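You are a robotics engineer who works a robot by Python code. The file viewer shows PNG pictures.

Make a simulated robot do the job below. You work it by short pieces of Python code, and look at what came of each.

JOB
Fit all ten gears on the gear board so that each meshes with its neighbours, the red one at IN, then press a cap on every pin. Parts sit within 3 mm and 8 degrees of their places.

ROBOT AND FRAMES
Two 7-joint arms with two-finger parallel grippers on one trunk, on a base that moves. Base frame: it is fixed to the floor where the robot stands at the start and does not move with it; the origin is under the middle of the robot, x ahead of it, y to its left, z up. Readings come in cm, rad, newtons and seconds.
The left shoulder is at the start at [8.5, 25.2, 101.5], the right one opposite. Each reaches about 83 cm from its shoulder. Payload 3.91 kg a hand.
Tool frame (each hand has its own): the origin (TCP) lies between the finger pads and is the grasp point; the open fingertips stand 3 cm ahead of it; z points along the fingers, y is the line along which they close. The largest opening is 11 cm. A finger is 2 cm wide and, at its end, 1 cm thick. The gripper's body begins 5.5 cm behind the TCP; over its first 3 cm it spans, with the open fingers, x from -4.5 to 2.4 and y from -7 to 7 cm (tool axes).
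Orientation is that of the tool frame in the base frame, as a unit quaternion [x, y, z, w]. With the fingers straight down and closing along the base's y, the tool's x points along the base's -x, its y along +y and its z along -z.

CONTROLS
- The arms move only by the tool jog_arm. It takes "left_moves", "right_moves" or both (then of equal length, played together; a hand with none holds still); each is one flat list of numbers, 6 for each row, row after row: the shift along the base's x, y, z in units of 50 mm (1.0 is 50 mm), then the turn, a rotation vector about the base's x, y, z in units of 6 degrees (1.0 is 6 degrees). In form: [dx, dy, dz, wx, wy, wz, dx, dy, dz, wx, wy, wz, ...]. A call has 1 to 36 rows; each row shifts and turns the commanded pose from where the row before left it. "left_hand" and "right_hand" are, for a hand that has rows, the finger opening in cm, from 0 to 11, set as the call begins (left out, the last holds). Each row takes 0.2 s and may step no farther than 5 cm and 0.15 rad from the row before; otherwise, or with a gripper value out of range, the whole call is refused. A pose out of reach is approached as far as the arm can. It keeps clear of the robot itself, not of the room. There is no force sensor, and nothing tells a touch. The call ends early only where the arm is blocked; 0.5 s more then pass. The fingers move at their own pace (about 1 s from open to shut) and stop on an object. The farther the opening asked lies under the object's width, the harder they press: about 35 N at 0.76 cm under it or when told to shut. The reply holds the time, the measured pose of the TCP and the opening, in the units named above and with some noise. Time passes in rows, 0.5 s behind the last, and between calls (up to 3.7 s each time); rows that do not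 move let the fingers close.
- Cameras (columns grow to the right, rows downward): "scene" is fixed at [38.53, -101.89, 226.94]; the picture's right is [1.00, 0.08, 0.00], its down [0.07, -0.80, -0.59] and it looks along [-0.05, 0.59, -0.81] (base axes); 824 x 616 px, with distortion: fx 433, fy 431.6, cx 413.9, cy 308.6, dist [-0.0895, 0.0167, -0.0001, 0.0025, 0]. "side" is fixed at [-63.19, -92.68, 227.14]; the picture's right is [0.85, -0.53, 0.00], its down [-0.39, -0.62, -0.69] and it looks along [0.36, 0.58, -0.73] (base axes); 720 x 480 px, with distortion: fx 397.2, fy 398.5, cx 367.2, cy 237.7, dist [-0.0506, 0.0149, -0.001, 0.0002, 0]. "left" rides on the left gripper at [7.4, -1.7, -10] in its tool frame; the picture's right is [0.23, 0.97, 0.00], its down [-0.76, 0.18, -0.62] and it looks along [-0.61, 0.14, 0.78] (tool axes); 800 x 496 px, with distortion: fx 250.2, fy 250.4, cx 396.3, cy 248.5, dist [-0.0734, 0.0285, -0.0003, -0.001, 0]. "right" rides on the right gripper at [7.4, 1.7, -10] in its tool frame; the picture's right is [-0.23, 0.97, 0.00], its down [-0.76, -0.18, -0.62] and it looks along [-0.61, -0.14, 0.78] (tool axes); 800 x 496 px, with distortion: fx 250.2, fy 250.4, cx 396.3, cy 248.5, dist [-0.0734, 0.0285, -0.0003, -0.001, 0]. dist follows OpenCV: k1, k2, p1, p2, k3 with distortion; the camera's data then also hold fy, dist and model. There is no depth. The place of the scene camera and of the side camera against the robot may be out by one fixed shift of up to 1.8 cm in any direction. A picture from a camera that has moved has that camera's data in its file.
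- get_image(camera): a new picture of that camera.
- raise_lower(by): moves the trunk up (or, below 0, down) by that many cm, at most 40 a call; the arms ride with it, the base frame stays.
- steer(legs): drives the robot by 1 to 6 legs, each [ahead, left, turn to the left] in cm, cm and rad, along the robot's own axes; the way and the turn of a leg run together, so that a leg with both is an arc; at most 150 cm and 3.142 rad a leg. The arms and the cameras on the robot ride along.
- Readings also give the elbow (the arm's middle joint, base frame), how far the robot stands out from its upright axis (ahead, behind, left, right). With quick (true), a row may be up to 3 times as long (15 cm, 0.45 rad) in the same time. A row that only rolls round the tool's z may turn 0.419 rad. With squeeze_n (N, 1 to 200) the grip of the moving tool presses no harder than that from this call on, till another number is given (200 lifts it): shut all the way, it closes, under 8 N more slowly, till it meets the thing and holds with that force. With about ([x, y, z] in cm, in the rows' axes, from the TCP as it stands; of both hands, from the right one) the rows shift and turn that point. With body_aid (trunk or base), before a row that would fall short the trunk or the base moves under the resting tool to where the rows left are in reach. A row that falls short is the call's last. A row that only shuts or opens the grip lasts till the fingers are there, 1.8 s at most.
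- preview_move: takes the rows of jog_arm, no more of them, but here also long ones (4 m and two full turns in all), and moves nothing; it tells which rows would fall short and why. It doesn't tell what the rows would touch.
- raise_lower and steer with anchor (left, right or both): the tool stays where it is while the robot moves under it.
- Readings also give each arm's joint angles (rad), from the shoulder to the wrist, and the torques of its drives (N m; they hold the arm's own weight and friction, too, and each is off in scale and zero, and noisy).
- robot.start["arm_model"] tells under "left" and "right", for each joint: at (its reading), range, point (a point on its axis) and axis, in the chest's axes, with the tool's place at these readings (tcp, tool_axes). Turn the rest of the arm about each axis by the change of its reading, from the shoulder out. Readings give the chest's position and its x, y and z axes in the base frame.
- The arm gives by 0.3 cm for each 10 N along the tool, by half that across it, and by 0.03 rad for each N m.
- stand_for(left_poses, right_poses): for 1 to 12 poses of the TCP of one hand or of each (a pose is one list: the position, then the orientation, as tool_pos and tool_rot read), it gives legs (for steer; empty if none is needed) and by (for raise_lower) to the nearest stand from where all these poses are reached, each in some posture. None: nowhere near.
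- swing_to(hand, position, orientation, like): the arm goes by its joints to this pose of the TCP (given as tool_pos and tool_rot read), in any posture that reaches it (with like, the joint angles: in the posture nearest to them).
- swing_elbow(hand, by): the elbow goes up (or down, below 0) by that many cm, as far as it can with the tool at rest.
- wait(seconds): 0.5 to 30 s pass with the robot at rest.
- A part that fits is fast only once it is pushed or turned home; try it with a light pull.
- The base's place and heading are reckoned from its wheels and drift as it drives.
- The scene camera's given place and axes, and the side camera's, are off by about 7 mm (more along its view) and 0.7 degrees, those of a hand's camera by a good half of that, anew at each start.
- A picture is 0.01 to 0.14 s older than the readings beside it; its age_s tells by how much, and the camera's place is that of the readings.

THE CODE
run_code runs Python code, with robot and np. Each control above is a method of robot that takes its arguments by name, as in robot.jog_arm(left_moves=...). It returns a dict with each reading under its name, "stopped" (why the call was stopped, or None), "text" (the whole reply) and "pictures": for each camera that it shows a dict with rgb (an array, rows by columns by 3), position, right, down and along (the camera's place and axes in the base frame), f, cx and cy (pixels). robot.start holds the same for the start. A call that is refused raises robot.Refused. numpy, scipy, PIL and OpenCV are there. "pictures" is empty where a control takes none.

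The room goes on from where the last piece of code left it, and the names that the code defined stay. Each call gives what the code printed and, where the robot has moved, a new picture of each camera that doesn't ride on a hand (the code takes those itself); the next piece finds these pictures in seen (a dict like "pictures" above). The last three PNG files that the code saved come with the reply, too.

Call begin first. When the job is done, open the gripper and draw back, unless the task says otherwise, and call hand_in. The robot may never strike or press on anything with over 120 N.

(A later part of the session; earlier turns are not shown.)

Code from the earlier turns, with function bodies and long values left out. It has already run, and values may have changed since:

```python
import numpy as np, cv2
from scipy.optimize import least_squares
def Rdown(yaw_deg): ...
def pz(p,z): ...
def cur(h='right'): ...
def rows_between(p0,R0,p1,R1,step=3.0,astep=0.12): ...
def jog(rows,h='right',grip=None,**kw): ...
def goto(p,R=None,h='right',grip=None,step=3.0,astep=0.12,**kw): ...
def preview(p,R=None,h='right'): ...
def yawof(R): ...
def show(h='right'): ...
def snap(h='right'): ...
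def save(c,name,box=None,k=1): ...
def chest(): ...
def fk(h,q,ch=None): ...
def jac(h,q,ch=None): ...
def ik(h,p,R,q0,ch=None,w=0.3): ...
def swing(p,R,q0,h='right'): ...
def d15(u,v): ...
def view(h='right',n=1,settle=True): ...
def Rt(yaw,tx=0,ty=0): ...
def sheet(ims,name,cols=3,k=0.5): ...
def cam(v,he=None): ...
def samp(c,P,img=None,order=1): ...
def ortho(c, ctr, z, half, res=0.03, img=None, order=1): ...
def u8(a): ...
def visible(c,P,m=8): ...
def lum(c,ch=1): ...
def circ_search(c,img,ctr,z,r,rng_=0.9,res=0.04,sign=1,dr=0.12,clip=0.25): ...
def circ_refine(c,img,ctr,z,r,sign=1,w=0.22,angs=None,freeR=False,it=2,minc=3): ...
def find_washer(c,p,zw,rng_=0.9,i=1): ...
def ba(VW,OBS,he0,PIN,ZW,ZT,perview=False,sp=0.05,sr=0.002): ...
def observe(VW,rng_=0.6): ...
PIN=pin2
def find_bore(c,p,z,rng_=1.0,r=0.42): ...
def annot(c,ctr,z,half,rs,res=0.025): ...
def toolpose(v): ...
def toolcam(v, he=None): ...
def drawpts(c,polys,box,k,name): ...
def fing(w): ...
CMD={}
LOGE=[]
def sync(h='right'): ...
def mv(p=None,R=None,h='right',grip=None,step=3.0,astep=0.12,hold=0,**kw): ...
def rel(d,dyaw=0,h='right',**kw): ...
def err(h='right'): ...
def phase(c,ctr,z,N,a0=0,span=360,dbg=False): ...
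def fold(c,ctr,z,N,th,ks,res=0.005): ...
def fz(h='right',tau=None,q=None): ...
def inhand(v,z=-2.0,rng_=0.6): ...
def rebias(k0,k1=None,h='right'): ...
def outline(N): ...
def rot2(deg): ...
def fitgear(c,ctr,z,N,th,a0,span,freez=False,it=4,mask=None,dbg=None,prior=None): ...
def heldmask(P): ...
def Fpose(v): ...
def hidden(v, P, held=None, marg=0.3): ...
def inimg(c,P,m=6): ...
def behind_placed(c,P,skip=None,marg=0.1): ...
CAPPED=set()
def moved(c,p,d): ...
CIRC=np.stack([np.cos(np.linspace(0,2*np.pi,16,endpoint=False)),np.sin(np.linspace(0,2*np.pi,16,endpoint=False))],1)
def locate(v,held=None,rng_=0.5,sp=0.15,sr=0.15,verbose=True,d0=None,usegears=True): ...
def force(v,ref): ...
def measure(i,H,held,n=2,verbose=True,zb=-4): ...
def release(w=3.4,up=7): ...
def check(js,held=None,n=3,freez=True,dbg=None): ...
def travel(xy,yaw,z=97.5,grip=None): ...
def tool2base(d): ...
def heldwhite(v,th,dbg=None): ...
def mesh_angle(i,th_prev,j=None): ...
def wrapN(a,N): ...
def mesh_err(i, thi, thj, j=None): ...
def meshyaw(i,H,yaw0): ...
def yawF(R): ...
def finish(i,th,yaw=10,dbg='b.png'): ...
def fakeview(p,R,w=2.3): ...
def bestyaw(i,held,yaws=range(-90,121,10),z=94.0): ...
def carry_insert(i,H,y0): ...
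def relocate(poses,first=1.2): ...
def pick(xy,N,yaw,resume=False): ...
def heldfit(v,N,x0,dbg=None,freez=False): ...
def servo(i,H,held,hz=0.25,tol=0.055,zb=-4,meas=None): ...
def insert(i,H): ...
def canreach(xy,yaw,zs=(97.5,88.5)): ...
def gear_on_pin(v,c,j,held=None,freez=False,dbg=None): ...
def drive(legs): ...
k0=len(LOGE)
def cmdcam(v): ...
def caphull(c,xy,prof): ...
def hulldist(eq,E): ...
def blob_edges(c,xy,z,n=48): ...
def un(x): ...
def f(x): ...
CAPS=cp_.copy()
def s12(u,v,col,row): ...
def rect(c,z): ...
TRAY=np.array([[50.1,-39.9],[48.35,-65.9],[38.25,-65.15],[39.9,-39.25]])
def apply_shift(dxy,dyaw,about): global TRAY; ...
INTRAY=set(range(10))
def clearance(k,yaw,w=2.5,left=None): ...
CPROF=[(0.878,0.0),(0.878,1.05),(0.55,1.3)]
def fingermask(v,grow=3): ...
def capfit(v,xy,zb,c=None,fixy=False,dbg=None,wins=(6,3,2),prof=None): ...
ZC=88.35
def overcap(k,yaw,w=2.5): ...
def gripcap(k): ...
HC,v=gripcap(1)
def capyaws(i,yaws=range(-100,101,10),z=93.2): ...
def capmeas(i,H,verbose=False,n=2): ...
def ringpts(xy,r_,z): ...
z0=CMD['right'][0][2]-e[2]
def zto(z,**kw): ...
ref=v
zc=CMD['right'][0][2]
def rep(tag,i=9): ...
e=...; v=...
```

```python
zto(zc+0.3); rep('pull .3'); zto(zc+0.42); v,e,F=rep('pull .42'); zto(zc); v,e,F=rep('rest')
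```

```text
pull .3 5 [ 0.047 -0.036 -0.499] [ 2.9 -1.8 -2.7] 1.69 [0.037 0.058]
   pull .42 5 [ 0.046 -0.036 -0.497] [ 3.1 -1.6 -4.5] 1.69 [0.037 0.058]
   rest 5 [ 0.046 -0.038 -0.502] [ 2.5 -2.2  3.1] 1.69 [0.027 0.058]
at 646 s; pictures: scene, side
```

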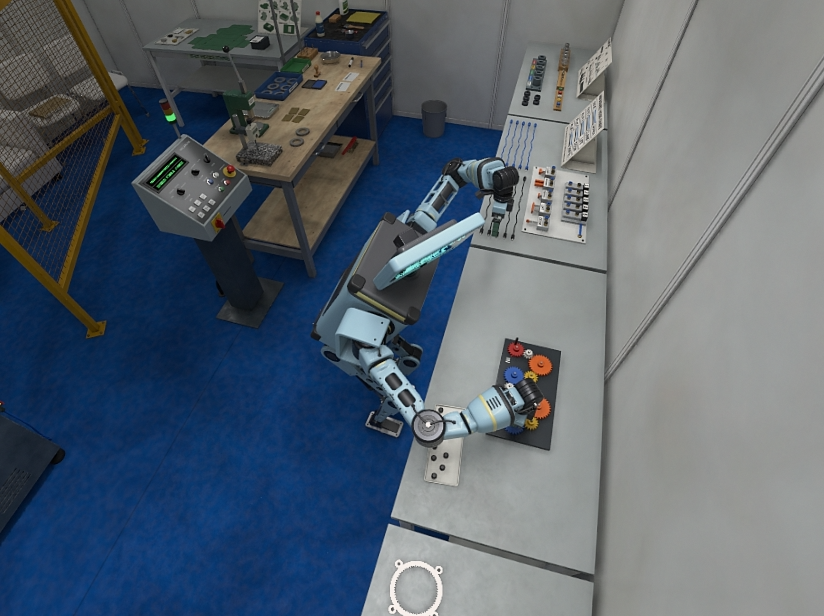

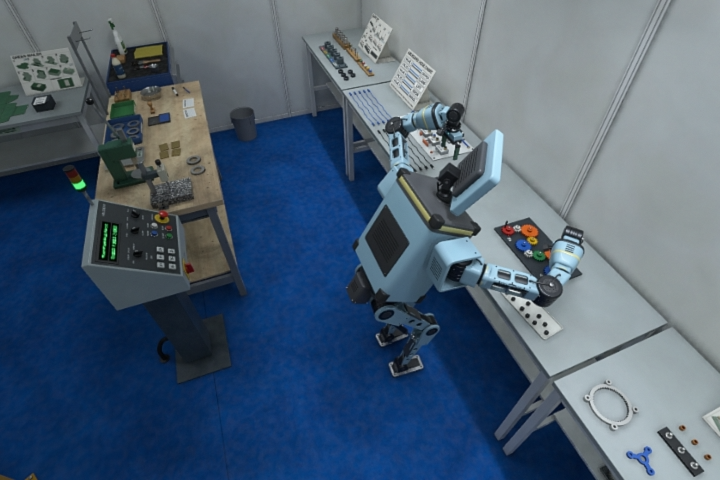

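```python
zto(zc+0.12); mv(grip=2.5,hold=3); rel([0,0,5],step=1.5); CAPPED.add(9)
def setcap(i,H,yaw):
    travel(PIN[i],yaw)
    v,c,p,R,e,k=capmeas(i,H,True); rel([-e[0],-e[1],1.7-e[2]],step=1.5)
    v,c,p,R,e=servo(i,H,0.9,hz=0.22,zb=-3); ref=v; z0=CMD['right'][0][2]-e[2]
    if np.linalg.norm(e[:2])>0.08: raise RuntimeError('not centred')
    for ez in [-0.1,-0.3,-0.55,-0.75,-0.88,-1.0,-1.1]:
        zto(z0+ez); v,c,p,R,e,k=capmeas(i,H,n=1); F=force(v,ref); print('  %.2f'%ez,k,e.round(3),F.round(1))
        if F[2]>2.5 and e[2]<-0.65: break
        if F[2]>5: save(v,'a.png',(320,150,470,280),8); zto(z0+0.5); raise RuntimeError('cap caught early')
    rel([0,0,max(0,F[2]*0.04)]); mv(grip=2.4,hold=3); rel([0,0,0.33]); mv(grip=0,hold=4)
    return presscap(i,H)
def presscap(i,H):
    ref,c,p,R,e0,k=capmeas(i,H); zc=CMD['right'][0][2]; print('  regrip',e0.round(3),ref['w'])
    def rep(tag):
        v,c,p,R,e,k=capmeas(i,H,n=2); F=force(v,ref); print('  ',tag,k,e.round(3),F.round(1)); return v,e,F
    fast=False
    for d in [1.0,1.4]:
        zto(zc-d,hold=2); v,e1,F1=rep('press %.1f'%d); zto(zc+0.1); zto(zc+0.45); v,e,F=rep('pull'); zto(zc+0.12)
        if F[2]<-2.5 and e[2]-e1[2]<0.2: fast=True; break
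    print('FAST' if fast else 'NOT FAST')
    if fast:
        mv(grip=2.5,hold=3); rel([0,0,4],step=1.5); CAPPED.add(i); v=view(n=2); save(v,'a.png',(220,40,570,290),3)
    return fast
overcap(4,-12); HC,v=gripcap(4)
if abs(HC[0])<0.2: setcap(8,HC,30)
```

```text
cap 91.3 [-0.053 -0.133] 0.57 41 0.18
Traceback (most recent call last):
  File "code69", line 26, in <module>
    overcap(4,-12); HC,v=gripcap(4)
    ~~~~~~~^^^^^^^
  File "code63", line 50, in overcap
    if res>0.5 or n<20 or np.linalg.norm(q)>0.6: raise RuntimeError('cap fit poor')
                                                 ^^^^^^^^^^^^^^^^^^^^^^^^^^^^^^^^^^
RuntimeError: cap fit poor
at 654 s; pictures: scene, side, b.png
```

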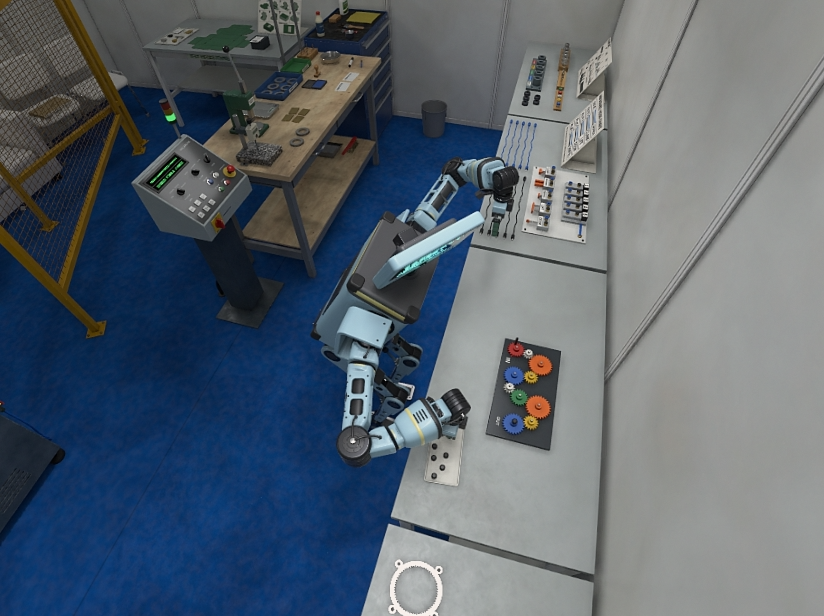

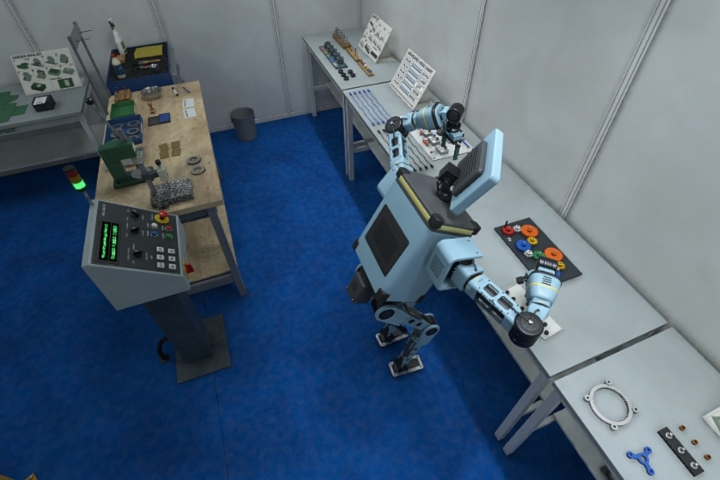

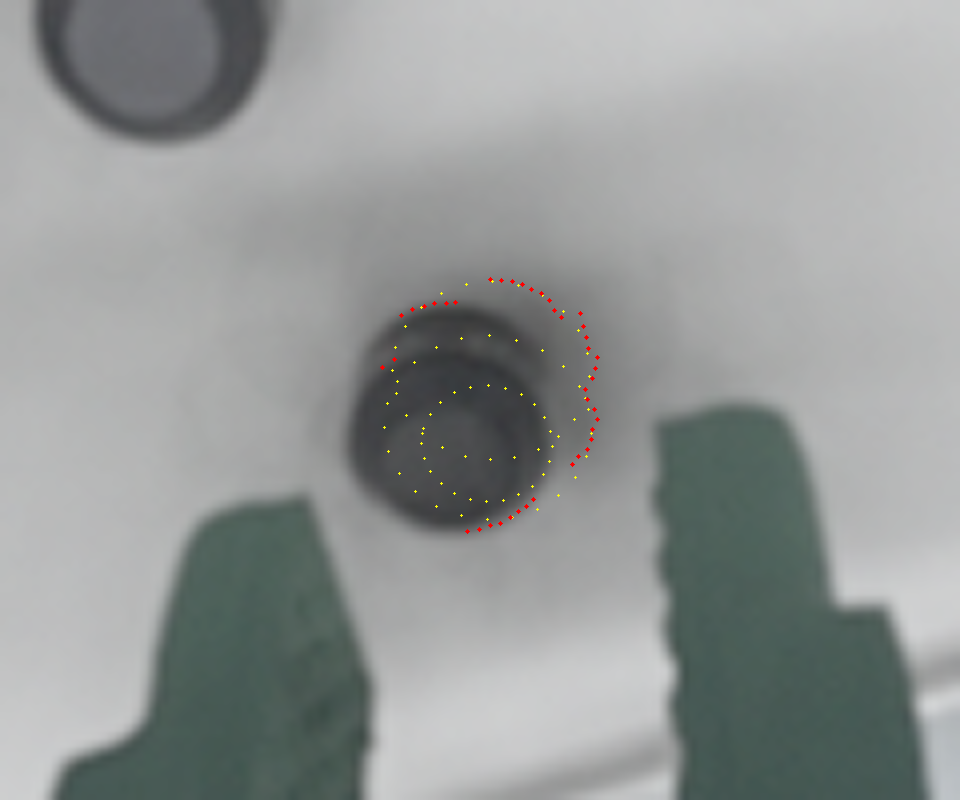

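```python
print(err(),CMD['right'][0],CAPS[4]); show()
def survey(poses):
    res={}
    for xy,yaw,z in poses:
        p0=CMD['right'][0]
        if p0[2]<z: zto(z)
        mv([xy[0],xy[1],z],Rdown(yaw)); v=view(n=2); v['cmd']=CMD['right']; c=cmdcam(v)
        for k in INTRAY:
            P=np.r_[CAPS[k],86]
            if hidden(v,np.c_[CAPS[k]+1.6*CIRC,np.full(16,86)]).any() or np.linalg.norm(P-c['position'])>24: continue
            E=blob_edges(c,CAPS[k],86)
            if E is None: continue
            o=least_squares(lambda x: hulldist(caphull(c,x,[(r_,z_+ZC-3) for r_,z_ in CPROF])[0],E),CAPS[k],loss='soft_l1',f_scale=0.3)
            if np.median(np.abs(o.fun))<0.4: res.setdefault(k,[]).append(o.x)
    for k in sorted(res): print(k,(np.array(res[k])-CAPS[k]).round(2).tolist())
    return res,v
res,v=survey([([47,-48],-12,94.5),([47,-58],-12,95)]); print(err())
save(v,'a.png',k=1.5)
```

```text
[ 0.028  0.15   0.12  -0.216  0.138 -0.174] [ 45.25224409 -49.71972215  91.3       ] [ 45.25224409 -49.71972215]
right [ 45.28 -49.57  91.42] yaw -12.17 tilt [-0.14 -0.22] w 2.52 q [1.838, 1.407, -1.328, 2.215, 1.541, -1.602, 0.817]
0 [[-0.16, -0.59]]
2 [[-0.15, -0.58]]
3 [[-0.16, -0.58], [-0.11, -0.47]]
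4 [[-0.16, -0.58], [-0.11, -0.48]]
5 [[-0.15, -0.58], [-0.11, -0.48]]
6 [[-0.15, -0.58], [-0.11, -0.48]]
7 [[-0.15, -0.58], [-0.1, -0.51]]
8 [[-0.1, -0.48]]
9 [[-0.1, -0.49]]
[-0.08   0.11   0.05  -0.216  0.138 -0.174]
at 660 s; pictures: scene, side, a.png
```

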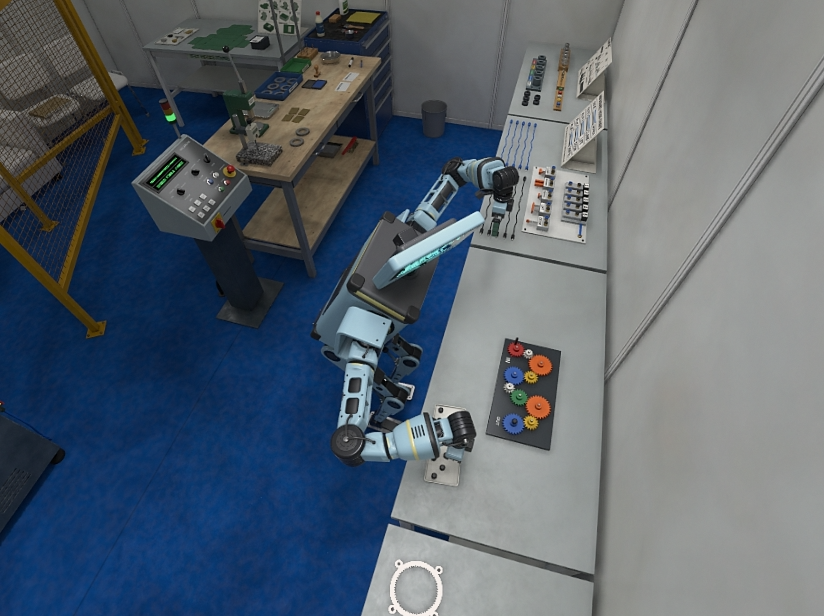

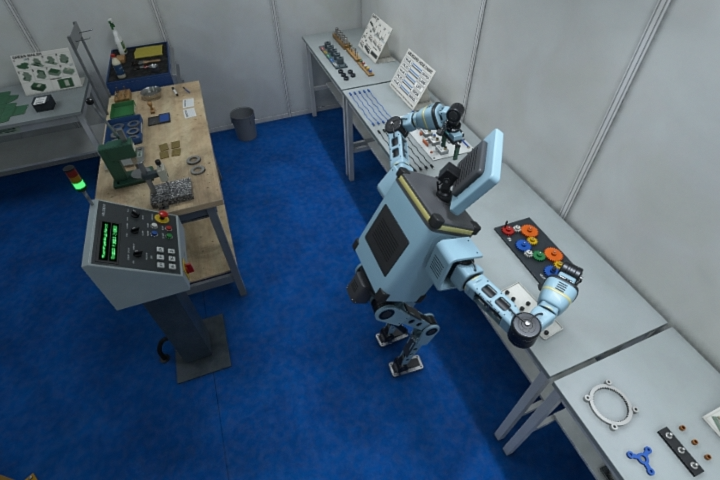

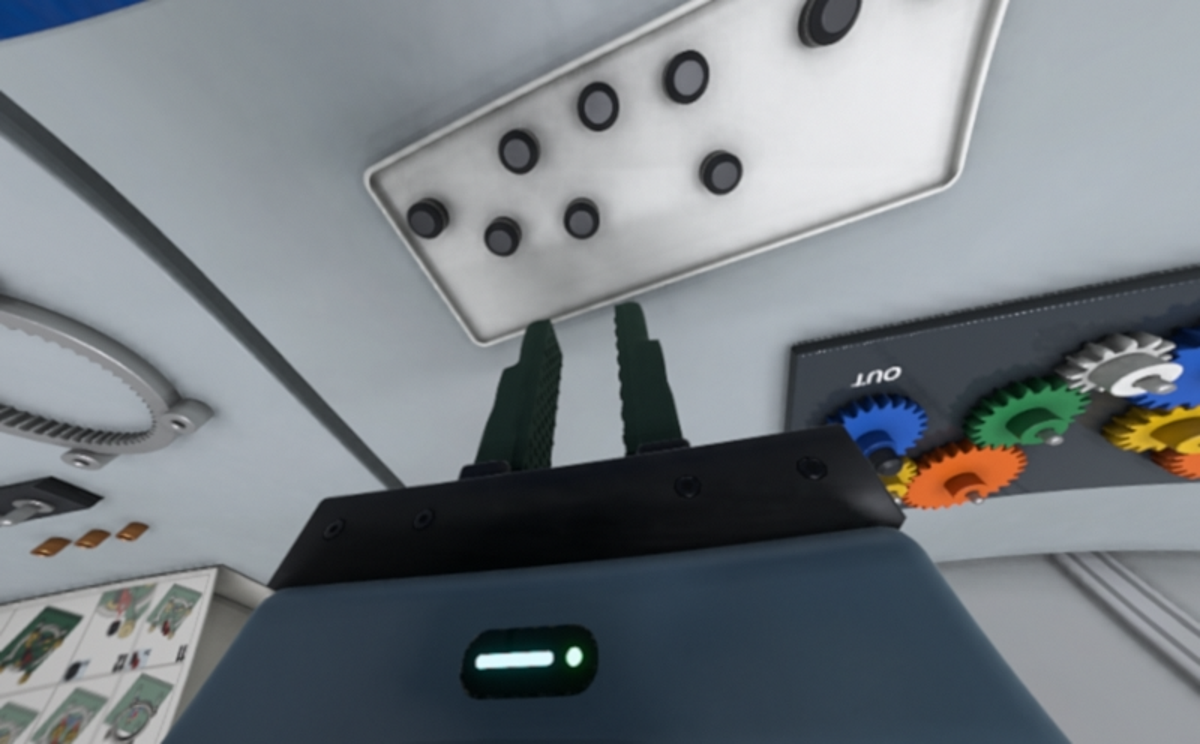

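```python
sh=np.mean([np.mean(res[k],0)-CAPS[k] for k in res],0); CAPS=CAPS+sh; TRAY=TRAY+sh; print(sh)
def overcap(k,yaw,w=2.5):
    travel(CAPS[k],yaw,grip=w)
    for z in (91.3,90.2,90.0):
        p=CMD['right'][0]; mv([p[0],p[1],z],step=2); v=view(n=2); q0=[0,0.06]
        if z>91:
            tc=toolcam(v); E=blob_edges(tc,[0,0.06],ZC-3-z+0.6)
            if E is not None:
                o=least_squares(lambda x: hulldist(caphull(tc,x,[(r_,z_+ZC-3-z) for r_,z_ in CPROF])[0],E),q0,loss='soft_l1',f_scale=0.3)
                if np.median(np.abs(o.fun))<0.5: q0=o.x
        q,res,n,bias=capfit(v,q0,ZC-3-z,dbg='b.png',wins=(4,3,2)); print(' cap',z,q.round(3),round(res,2),n,round(bias,2))
        if res>0.4 or n<30 or np.linalg.norm(q)>0.8: raise RuntimeError('cap fit poor')
        if z<90.5 and np.linalg.norm(q-[0,0.058])<0.07: break
        rel(tool2base([q[0],q[1]-0.058,0])*[1,1,0]*(1 if z>91 else 0.6))
def gripcap(k):
    ref=view(); p=CMD['right'][0]
    for z in [ZC+1.1,ZC+0.7,ZC+0.4,ZC+0.15,ZC+0.03,ZC-0.07,ZC-0.16,ZC-0.24,ZC-0.32,ZC-0.4]:
        mv([p[0],p[1],z],step=0.5); v=view(); F=force(v,ref); print('  z',round(z,2),F.round(1),end=';')
        if F[2]>2.2: break
    if z>ZC+0.3: rel([0,0,1.5]); raise RuntimeError('touched early')
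    v=view(n=2); q0=capfit(v,[0,0.058],-3)[0]
    rel([0,0,F[2]*0.035+0.3]); v=view(n=2); q1=capfit(v,[0,0.058],-3.3)[0]; zb=-3.3+0.5*(q1[0]-q0[0])/0.63
    print('\n before',q0.round(3),q1.round(3),'zb %.2f'%zb)
    mv(grip=0,hold=4); rel([0,0,3.5],step=1); v=view(n=4); q,res,n,bias=capfit(v,[0,0.058],zb,fixy=True,dbg='b.png'); print(' held',q.round(3),round(res,2),n,round(bias,2),'w',v['w'])
    if not(1.5<v['w']<1.85) or res>0.35 or n<12 or abs(q[0])>0.25: raise RuntimeError('odd grip')
    INTRAY.discard(k); return np.r_[q,zb,0,0],v
def capmeas(i,H,verbose=False,n=2): return measure(i,H,0.9,n=n,verbose=verbose,zb=H[2])
def setcap(i,H,yaw):
    travel(PIN[i],yaw)
    v,c,p,R,e,k=capmeas(i,H,True); rel([-e[0],-e[1],1.7-e[2]],step=1.5)
    v,c,p,R,e=servo(i,H,0.9,hz=0.25,zb=H[2]); ref=v; z0=CMD['right'][0][2]-e[2]
    if np.linalg.norm(e[:2])>0.08: raise RuntimeError('not centred')
    for ez in [-0.1,-0.3,-0.55,-0.75,-0.9,-1.02,-1.14,-1.26]:
        zto(z0+ez); v,c,p,R,e,k=capmeas(i,H,n=1); F=force(v,ref); print('  %.2f'%ez,k,e.round(3),F.round(1))
        if F[2]>2.5 and e[2]<-0.65: break
        if F[2]>5: save(v,'a.png',(320,150,470,280),8); zto(z0+0.5); raise RuntimeError('cap caught early')
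    zc=CMD['right'][0][2]+F[2]*0.04
    def rep(tag):
        v,c,p,R,e,k=capmeas(i,H,n=2); F=force(v,ref); print('  ',tag,k,e.round(3),F.round(1)); return v,e,F
    fast=False
    for d in [1.0,1.4]:
        zto(zc-d,hold=2); v,e1,F1=rep('press %.1f'%d); zto(zc+0.1); zto(zc+0.47); v,e,F=rep('pull'); zto(zc+0.12)
        if F[2]<-2.5 and e[2]-e1[2]<0.2: fast=True; break
    print('FAST' if fast else 'NOT FAST')
    if fast:
        mv(grip=2.5,hold=3); rel([0,0,4],step=1.5); CAPPED.add(i); v=view(n=2); save(v,'a.png',(220,40,570,290),3)
    return fast
overcap(4,-12); HC,v=gripcap(4)
setcap(8,HC,30)
```

```text
[-0.12907281 -0.53457819]
 cap 91.3 [ 0.104 -0.04 ] 0.14 70 -0.16
 cap 90.2 [-0.042  0.132] 0.21 69 -0.15
 cap 90.0 [-0.025  0.04 ] 0.15 67 -0.24
  z 89.45 [ 0.1 -0.1 -0.3];  z 89.05 [ 0.1 -0.2 -0.4];  z 88.75 [ 0.1 -0.2 -0.1];  z 88.5 [ 0.2 -0.2 -0.1];  z 88.38 [ 0.1 -0.2 -0.2];  z 88.28 [ 0.3 -0.5  2.5];
 before [-0.061  0.03 ] [0.026 0.043] zb -3.23
 held [0.005 0.058] 0.02 27 -0.28 w 1.68
 loc g5:0.22 g6:0.22 g8:0.28 g9:0.34 | d [ 0.074 -0.03   0.027] [-0.   -0.02  0.01]
 e 5 [ 0.007 -0.043  1.147] tilt [-0.01  0.26]
 e 5 [ 0.005 -0.031  0.774] tilt [-0.03  0.31]
 e 5 [ 0.006 -0.032  0.523] tilt [-0.02  0.31]
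 e 5 [-0.007  0.014  0.249] tilt [-0.01  0.29]
  -0.10 5 [-0.01   0.012 -0.059] [-0.5 -0.  -0.1]
  -0.30 5 [-0.006 -0.001 -0.293] [-0.1  0.  -0.1]
  -0.55 5 [-0.007  0.006 -0.589] [-0.1  0.1 -0.1]
  -0.75 5 [ 0.002  0.01  -0.757] [ 0.  -0.   1.3]
  -0.90 5 [ 0.003  0.02  -0.773] [-0.1 -0.3  3.7]
off by [0.01 0.15 1.08] -> resync
   press 1.0 5 [ 0.019  0.021 -0.792] [-1.2 -2.  17.1]
   pull 5 [ 0.021  0.019 -0.804] [-0.9 -1.2 10. ]
off by [-0.15  0.03  1.13] -> resync
   press 1.4 5 [ 0.042  0.045 -1.09 ] [-2.7 -3.4 37.3]
   pull 5 [ 0.039  0.046 -1.081] [-1.7 -2.3 23.1]
NOT FAST
at 699 s; pictures: scene, side, b.png
```

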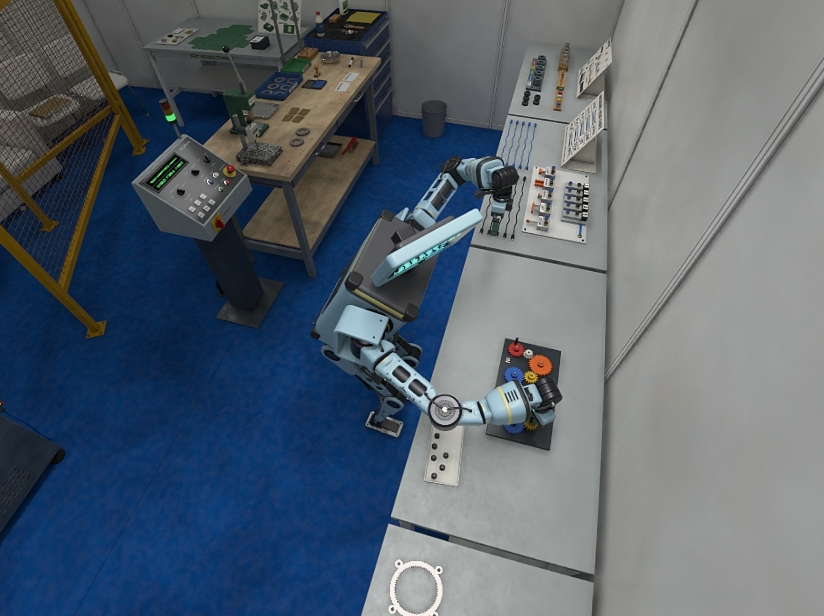

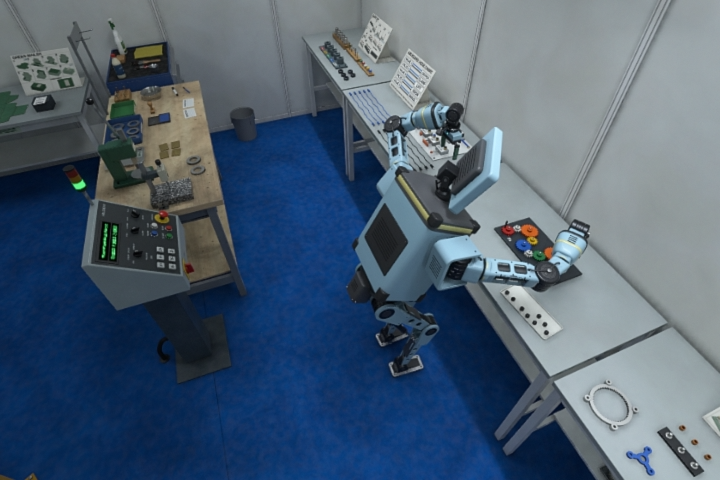

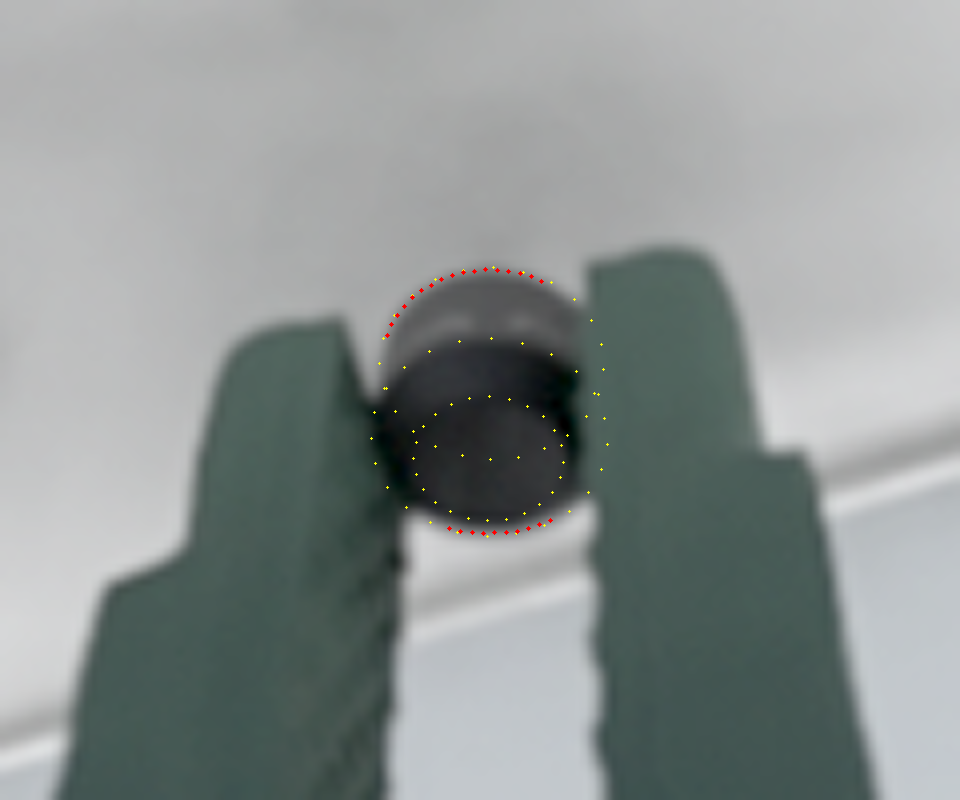

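```python
def mv(p=None,R=None,h='right',grip=None,step=3.0,astep=0.12,hold=0,tol=2.0,**kw):
    p0,R0=CMD[h]
    p=p0 if p is None else np.array(p,float); R=R0 if R is None else R
    r=jog(rows_between(p0,R0,p,R,step,astep)+[[0]*6]*hold,h,grip,**kw)
    pm,Rm=cur(h); CMD[h]=(p,R); LOGE.append(np.r_[pm-p,np.degrees((Rm*R.inv()).as_rotvec())])
    if r['stopped'] or np.linalg.norm(pm-p)>tol: raise RuntimeError('off by %s, stopped=%s'%((pm-p).round(2),r['stopped']))
    return r
CMD['right']=(CMD['right'][0]-np.array([-0.14,0.18,2.21]),Rdown(30)); print(err())
zn=cur()[0][2]
zto(zn-0.6,tol=3); zto(zn); ref,c,p,R,e,k=capmeas(8,HC); print(e.round(3),err(),ref['tau'])
for d in (0.2,0.4,0.5):
    zto(zn+d); v,c,p,R,e,k=capmeas(8,HC); print(d,e.round(3),force(v,ref).round(1),err())
    if force(v,ref)[2]<-5: break
save(v,'a.png',(320,150,470,280),8)
```

```text
[-0.14   0.18   1.822 -0.073 -0.613 -0.093]
[ 0.026  0.013 -1.017] [ 0.01  -0.02   0.09  -0.251  0.051  0.018] [15.9   1.59  8.62  1.28 -0.11  0.28  0.01]
0.2 [ 0.026  0.015 -1.015] [-0.5  0.7 -5.5] [ 0.01  -0.02  -0.11  -0.251  0.051  0.018]
at 702 s; pictures: scene, side, a.png
```

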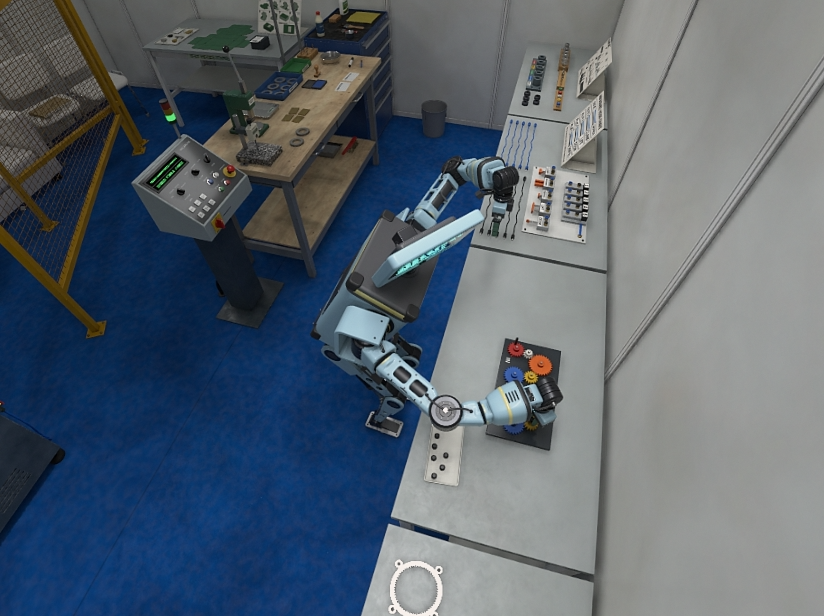

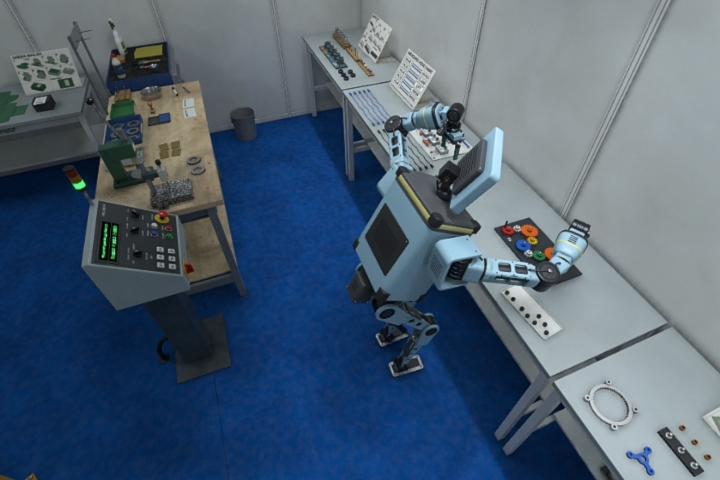

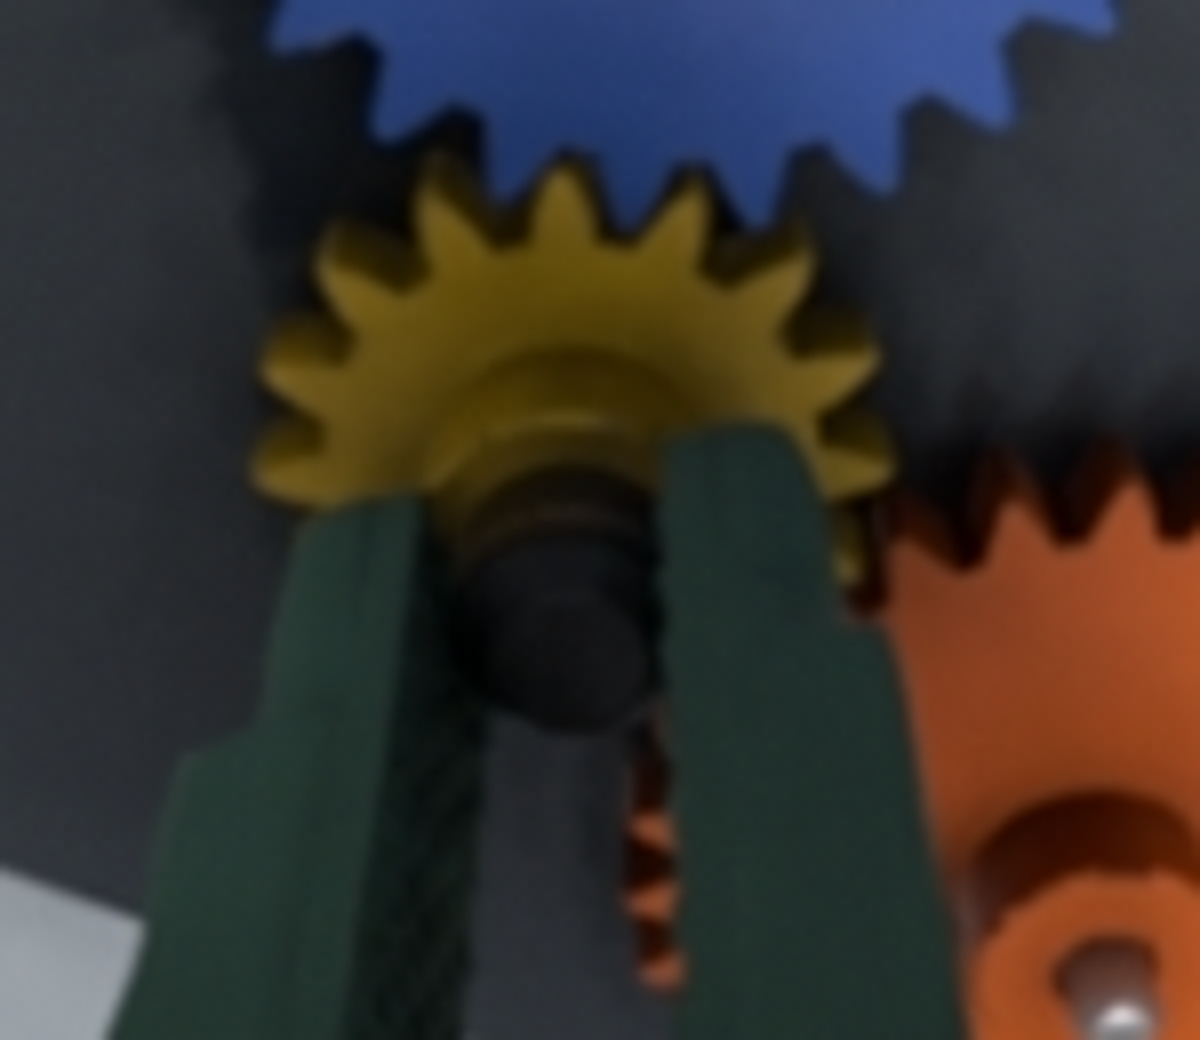

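```python
zto(zn+0.42); v,c,p,R,e2,k=capmeas(8,HC); print(e2.round(3),force(v,ref).round(1),err())
zto(zn+0.08)
assert e2[2]-e[2]<0.08
mv(grip=2.5,hold=3); rel([0,0,4],step=1.5); CAPPED.add(8); k0=len(LOGE)
overcap(6,-14); HC,v=gripcap(6); print(np.mean(LOGE[k0:],0).round(3))
setcap(7,HC,60)
```

```text
[ 0.025  0.06  -0.668] [ 0.3 -1.2  0.8] [-0.06   0.04  -0.06  -0.443 -0.119  0.128]
Traceback (most recent call last):
  File "code73", line 4, in <module>
    assert e2[2]-e[2]<0.08
           ^^^^^^^^^^^^^^^
AssertionError
at 705 s; pictures: scene, side
```

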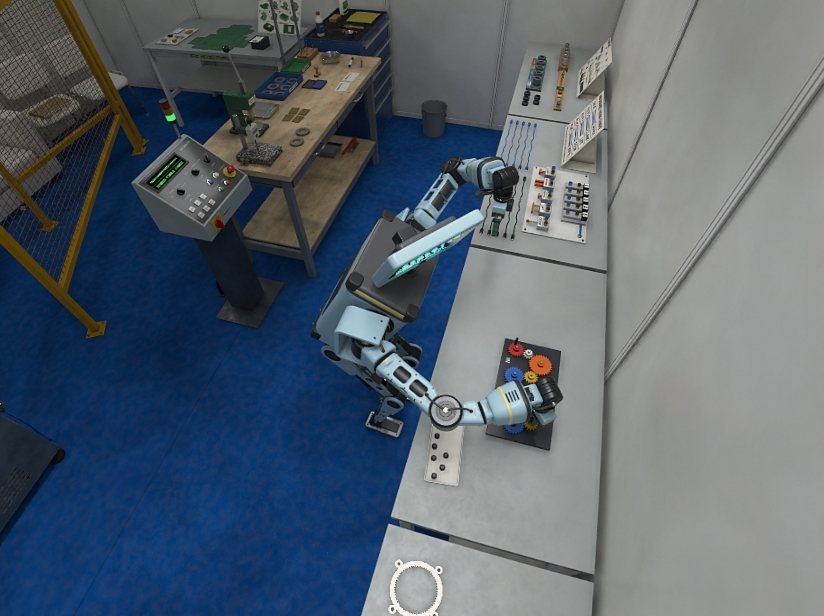

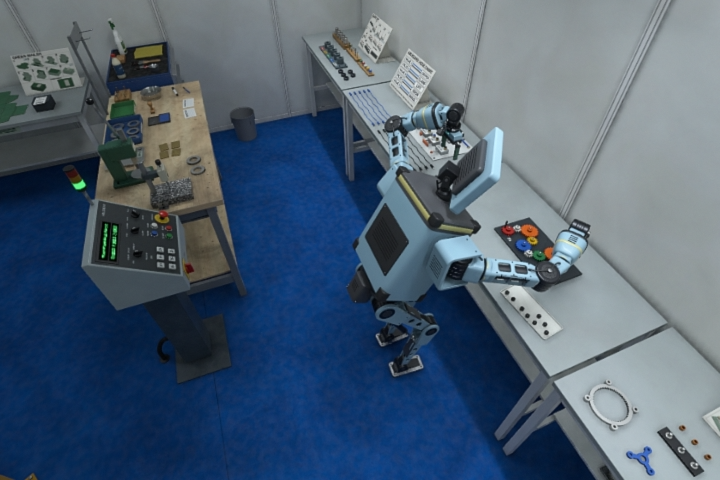

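```python
def presspull(i,H,ref,zc):
    def rep(tag):
        v,c,p,R,e,k=capmeas(i,H,n=2); F=force(v,ref); print('  ',tag,k,e.round(3),F.round(1)); return v,e,F
    fast=False
    for d in [1.0,1.3]:
        zto(zc-d,hold=2); v,e1,F1=rep('press %.1f'%d); zto(zc); v,e0,F0=rep('rest')
        for u in (0.1,0.18,0.26,0.34,0.42):
            zto(zc+u); v,e,F=rep('pull %.2f'%u)
            if F[2]<-1.8 or e[2]-e0[2]>0.15: break
        fast=F[2]<-1.8 and e[2]-e0[2]<0.06
        zto(zc+(max(u+F[2]*0.04,0)-0.03 if fast else 0))
        if fast: break
    v,e,F=rep('before release'); fast=fast and abs(e[2]-e0[2])<0.06
    print('FAST' if fast else 'NOT FAST')
    if fast:
        mv(grip=2.5,hold=3); rel([0,0,4],step=1.5); CAPPED.add(i); v=view(n=2); save(v,'a.png',(220,40,570,290),3)
    return fast
def setcap(i,H,yaw):
    travel(PIN[i],yaw)
    v,c,p,R,e,k=capmeas(i,H,True); rel([-e[0],-e[1],1.7-e[2]],step=1.5)
    v,c,p,R,e=servo(i,H,0.9,hz=0.25,zb=H[2]); ref=v; z0=CMD['right'][0][2]-e[2]
    if np.linalg.norm(e[:2])>0.08: raise RuntimeError('not centred')
    for ez in [-0.1,-0.3,-0.55,-0.75,-0.9,-1.02,-1.14,-1.26]:
        zto(z0+ez); v,c,p,R,e,k=capmeas(i,H,n=1); F=force(v,ref); print('  %.2f'%ez,k,e.round(3),F.round(1))
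        if F[2]>2.5 and e[2]<-0.65: break
        if F[2]>5: save(v,'a.png',(320,150,470,280),8); zto(z0+0.5); raise RuntimeError('cap caught early')
    return presspull(i,H,ref,CMD['right'][0][2]+F[2]*0.04)
zto(zn); mv(grip=2.4,hold=3); zto(zn+0.35); ref=view(); mv(grip=0,hold=4)
HC[2]=-3.3
v,c,p,R,e,k=capmeas(8,HC); print(e.round(3),v['w'],force(v,ref).round(1))
presspull(8,HC,ref,CMD['right'][0][2])
```

```text
[ 0.035  0.047 -0.811] 1.68 [ 0.2 -0.2 -0.1]
   press 1.0 5 [ 0.042  0.048 -0.828] [-1.3 -1.6 15.4]
   rest 5 [ 0.052  0.014 -0.785] [ 0.2 -0.3  0.6]
   pull 0.10 5 [ 0.042  0.017 -0.76 ] [-0.6  0.8 -5.9]
   before release 5 [ 0.044  0.016 -0.756] [-0.7  0.6 -3.6]
FAST
at 718 s; pictures: scene, side, a.png
```

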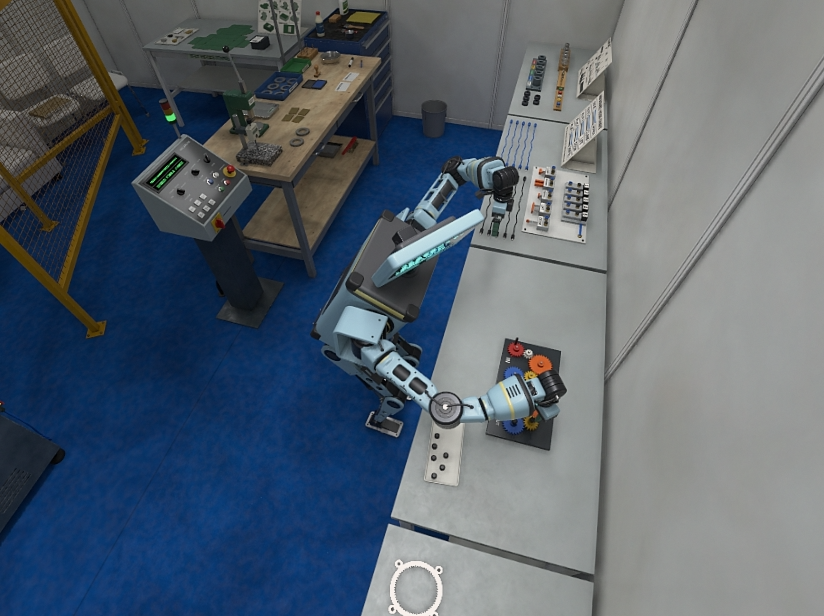

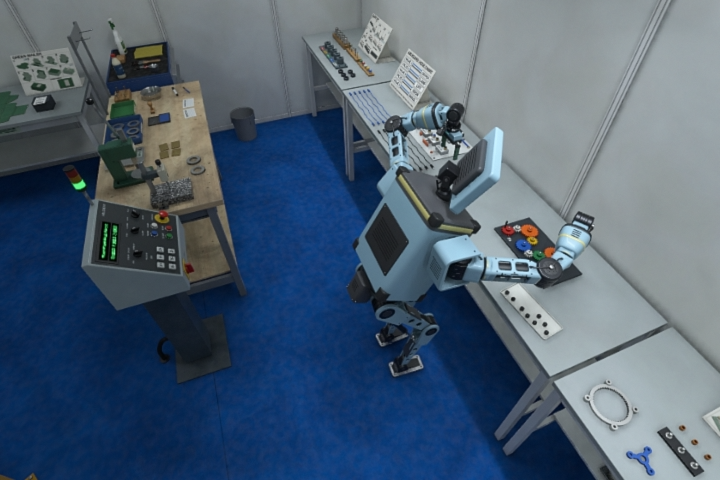

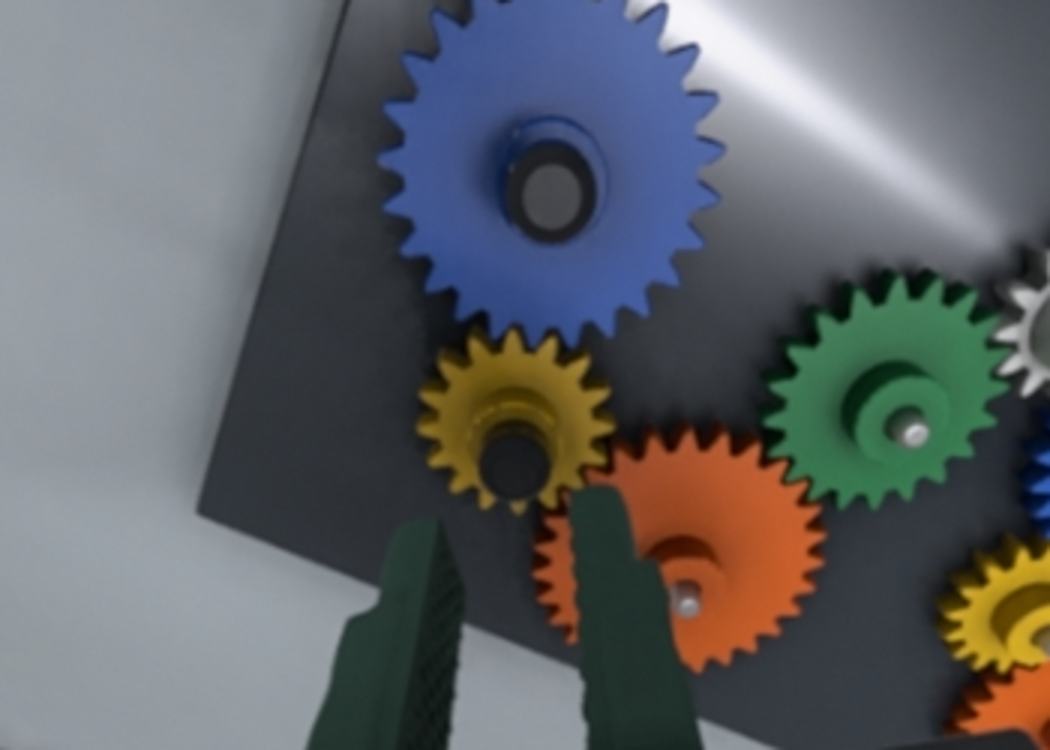

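```python
def presspull(i,H,ref,zc):
    def rep(tag):
        v,c,p,R,e,k=capmeas(i,H,n=2); F=force(v,ref); print('  ',tag,k,e.round(3),F.round(1)); return v,e,F
    fast=False
    for d in [1.0,1.3]:
        zto(zc-d,hold=2); v,e1,F1=rep('press %.1f'%d); zto(zc-0.08); v,e0,F0=rep('rest')
        for u in (0.02,0.1,0.18,0.26,0.34,0.42):
            zto(zc+u); v,e,F=rep('pull %.2f'%u)
            if F[2]<-1.8 or e[2]-e0[2]>0.15: break
        fast=F[2]<-1.8 and e[2]-e0[2]<0.07
        if fast: break
    print('FAST' if fast else 'NOT FAST')
    if fast:
        zto(zc-d,hold=2); rep('last press'); zto(zc-0.08); v,e,F=rep('before release')
        mv(grip=2.5,hold=3); rel([0,0,4],step=1.5); CAPPED.add(i); v=view(n=2); save(v,'a.png',(220,40,570,290),3)
    return fast
k0=len(LOGE)
overcap(6,-14); HC,v=gripcap(6); print(np.mean(LOGE[k0:],0).round(3))
setcap(7,HC,60)
```

```text
cap 91.3 [0.068 0.031] 0.11 70 -0.13
 cap 90.2 [-0.006  0.075] 0.18 63 -0.19
  z 89.45 [ 0.2 -0.1 -0.2];  z 89.05 [ 0.1 -0.1 -0.2];  z 88.75 [ 0.1 -0.2 -0.2];  z 88.5 [ 0.1 -0.2 -0.1];  z 88.38 [ 0.1 -0.1 -0. ];  z 88.28 [ 0.3 -0.4  1.9];  z 88.19 [ 0.1 -0.4  4.9];
 before [0.002 0.08 ] [0.    0.071] zb -3.30
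 held [0.028 0.058] 0.04 27 -0.07 w 1.68
[-0.014  0.037  0.042 -0.11   0.129  0.101]
 loc g5:0.39 g6:0.14 g7:0.21 g8:0.56 g9:0.40 | d [-0.021 -0.058  0.01 ] [-0.03 -0.   -0.02]
 e 7 [ 0.042 -0.01   1.141] tilt [0.07 0.07]
 e 7 [ 0.038 -0.022  0.856] tilt [0.03 0.11]
 e 6 [-0.011 -0.113  0.457] tilt [0.15 0.12]
 e 6 [-0.02  -0.008  0.257] tilt [0.19 0.17]
  -0.10 6 [-0.022 -0.016 -0.042] [ 0.  -0.  -0.1]
  -0.30 6 [-0.023 -0.012 -0.254] [ 0.1 -0.1 -0.1]
  -0.55 6 [-0.006 -0.002 -0.539] [ 0.1  0.  -0. ]
  -0.75 6 [-0.004 -0.003 -0.751] [ 0.1 -0.  -0.2]
  -0.90 6 [-0.007  0.002 -0.787] [ 0.2 -0.2  2.6]
   press 1.0 6 [ 0.001  0.017 -0.819] [-0.6 -1.7 17.6]
   rest 6 [ 0.013  0.021 -0.753] [ 0.6 -0.3  2.5]
   pull 0.02 6 [ 0.014  0.021 -0.754] [ 0.3 -0.1  0.2]
   pull 0.10 6 [ 0.014  0.02  -0.756] [-0.2  0.1 -2.5]
FAST
   last press 6 [ 0.019  0.025 -0.769] [-1.3 -2.  15.5]
   before release 6 [ 0.015  0.02  -0.747] [-0.1 -0.2  3.6]
at 762 s; pictures: scene, side, b.png, a.png
```

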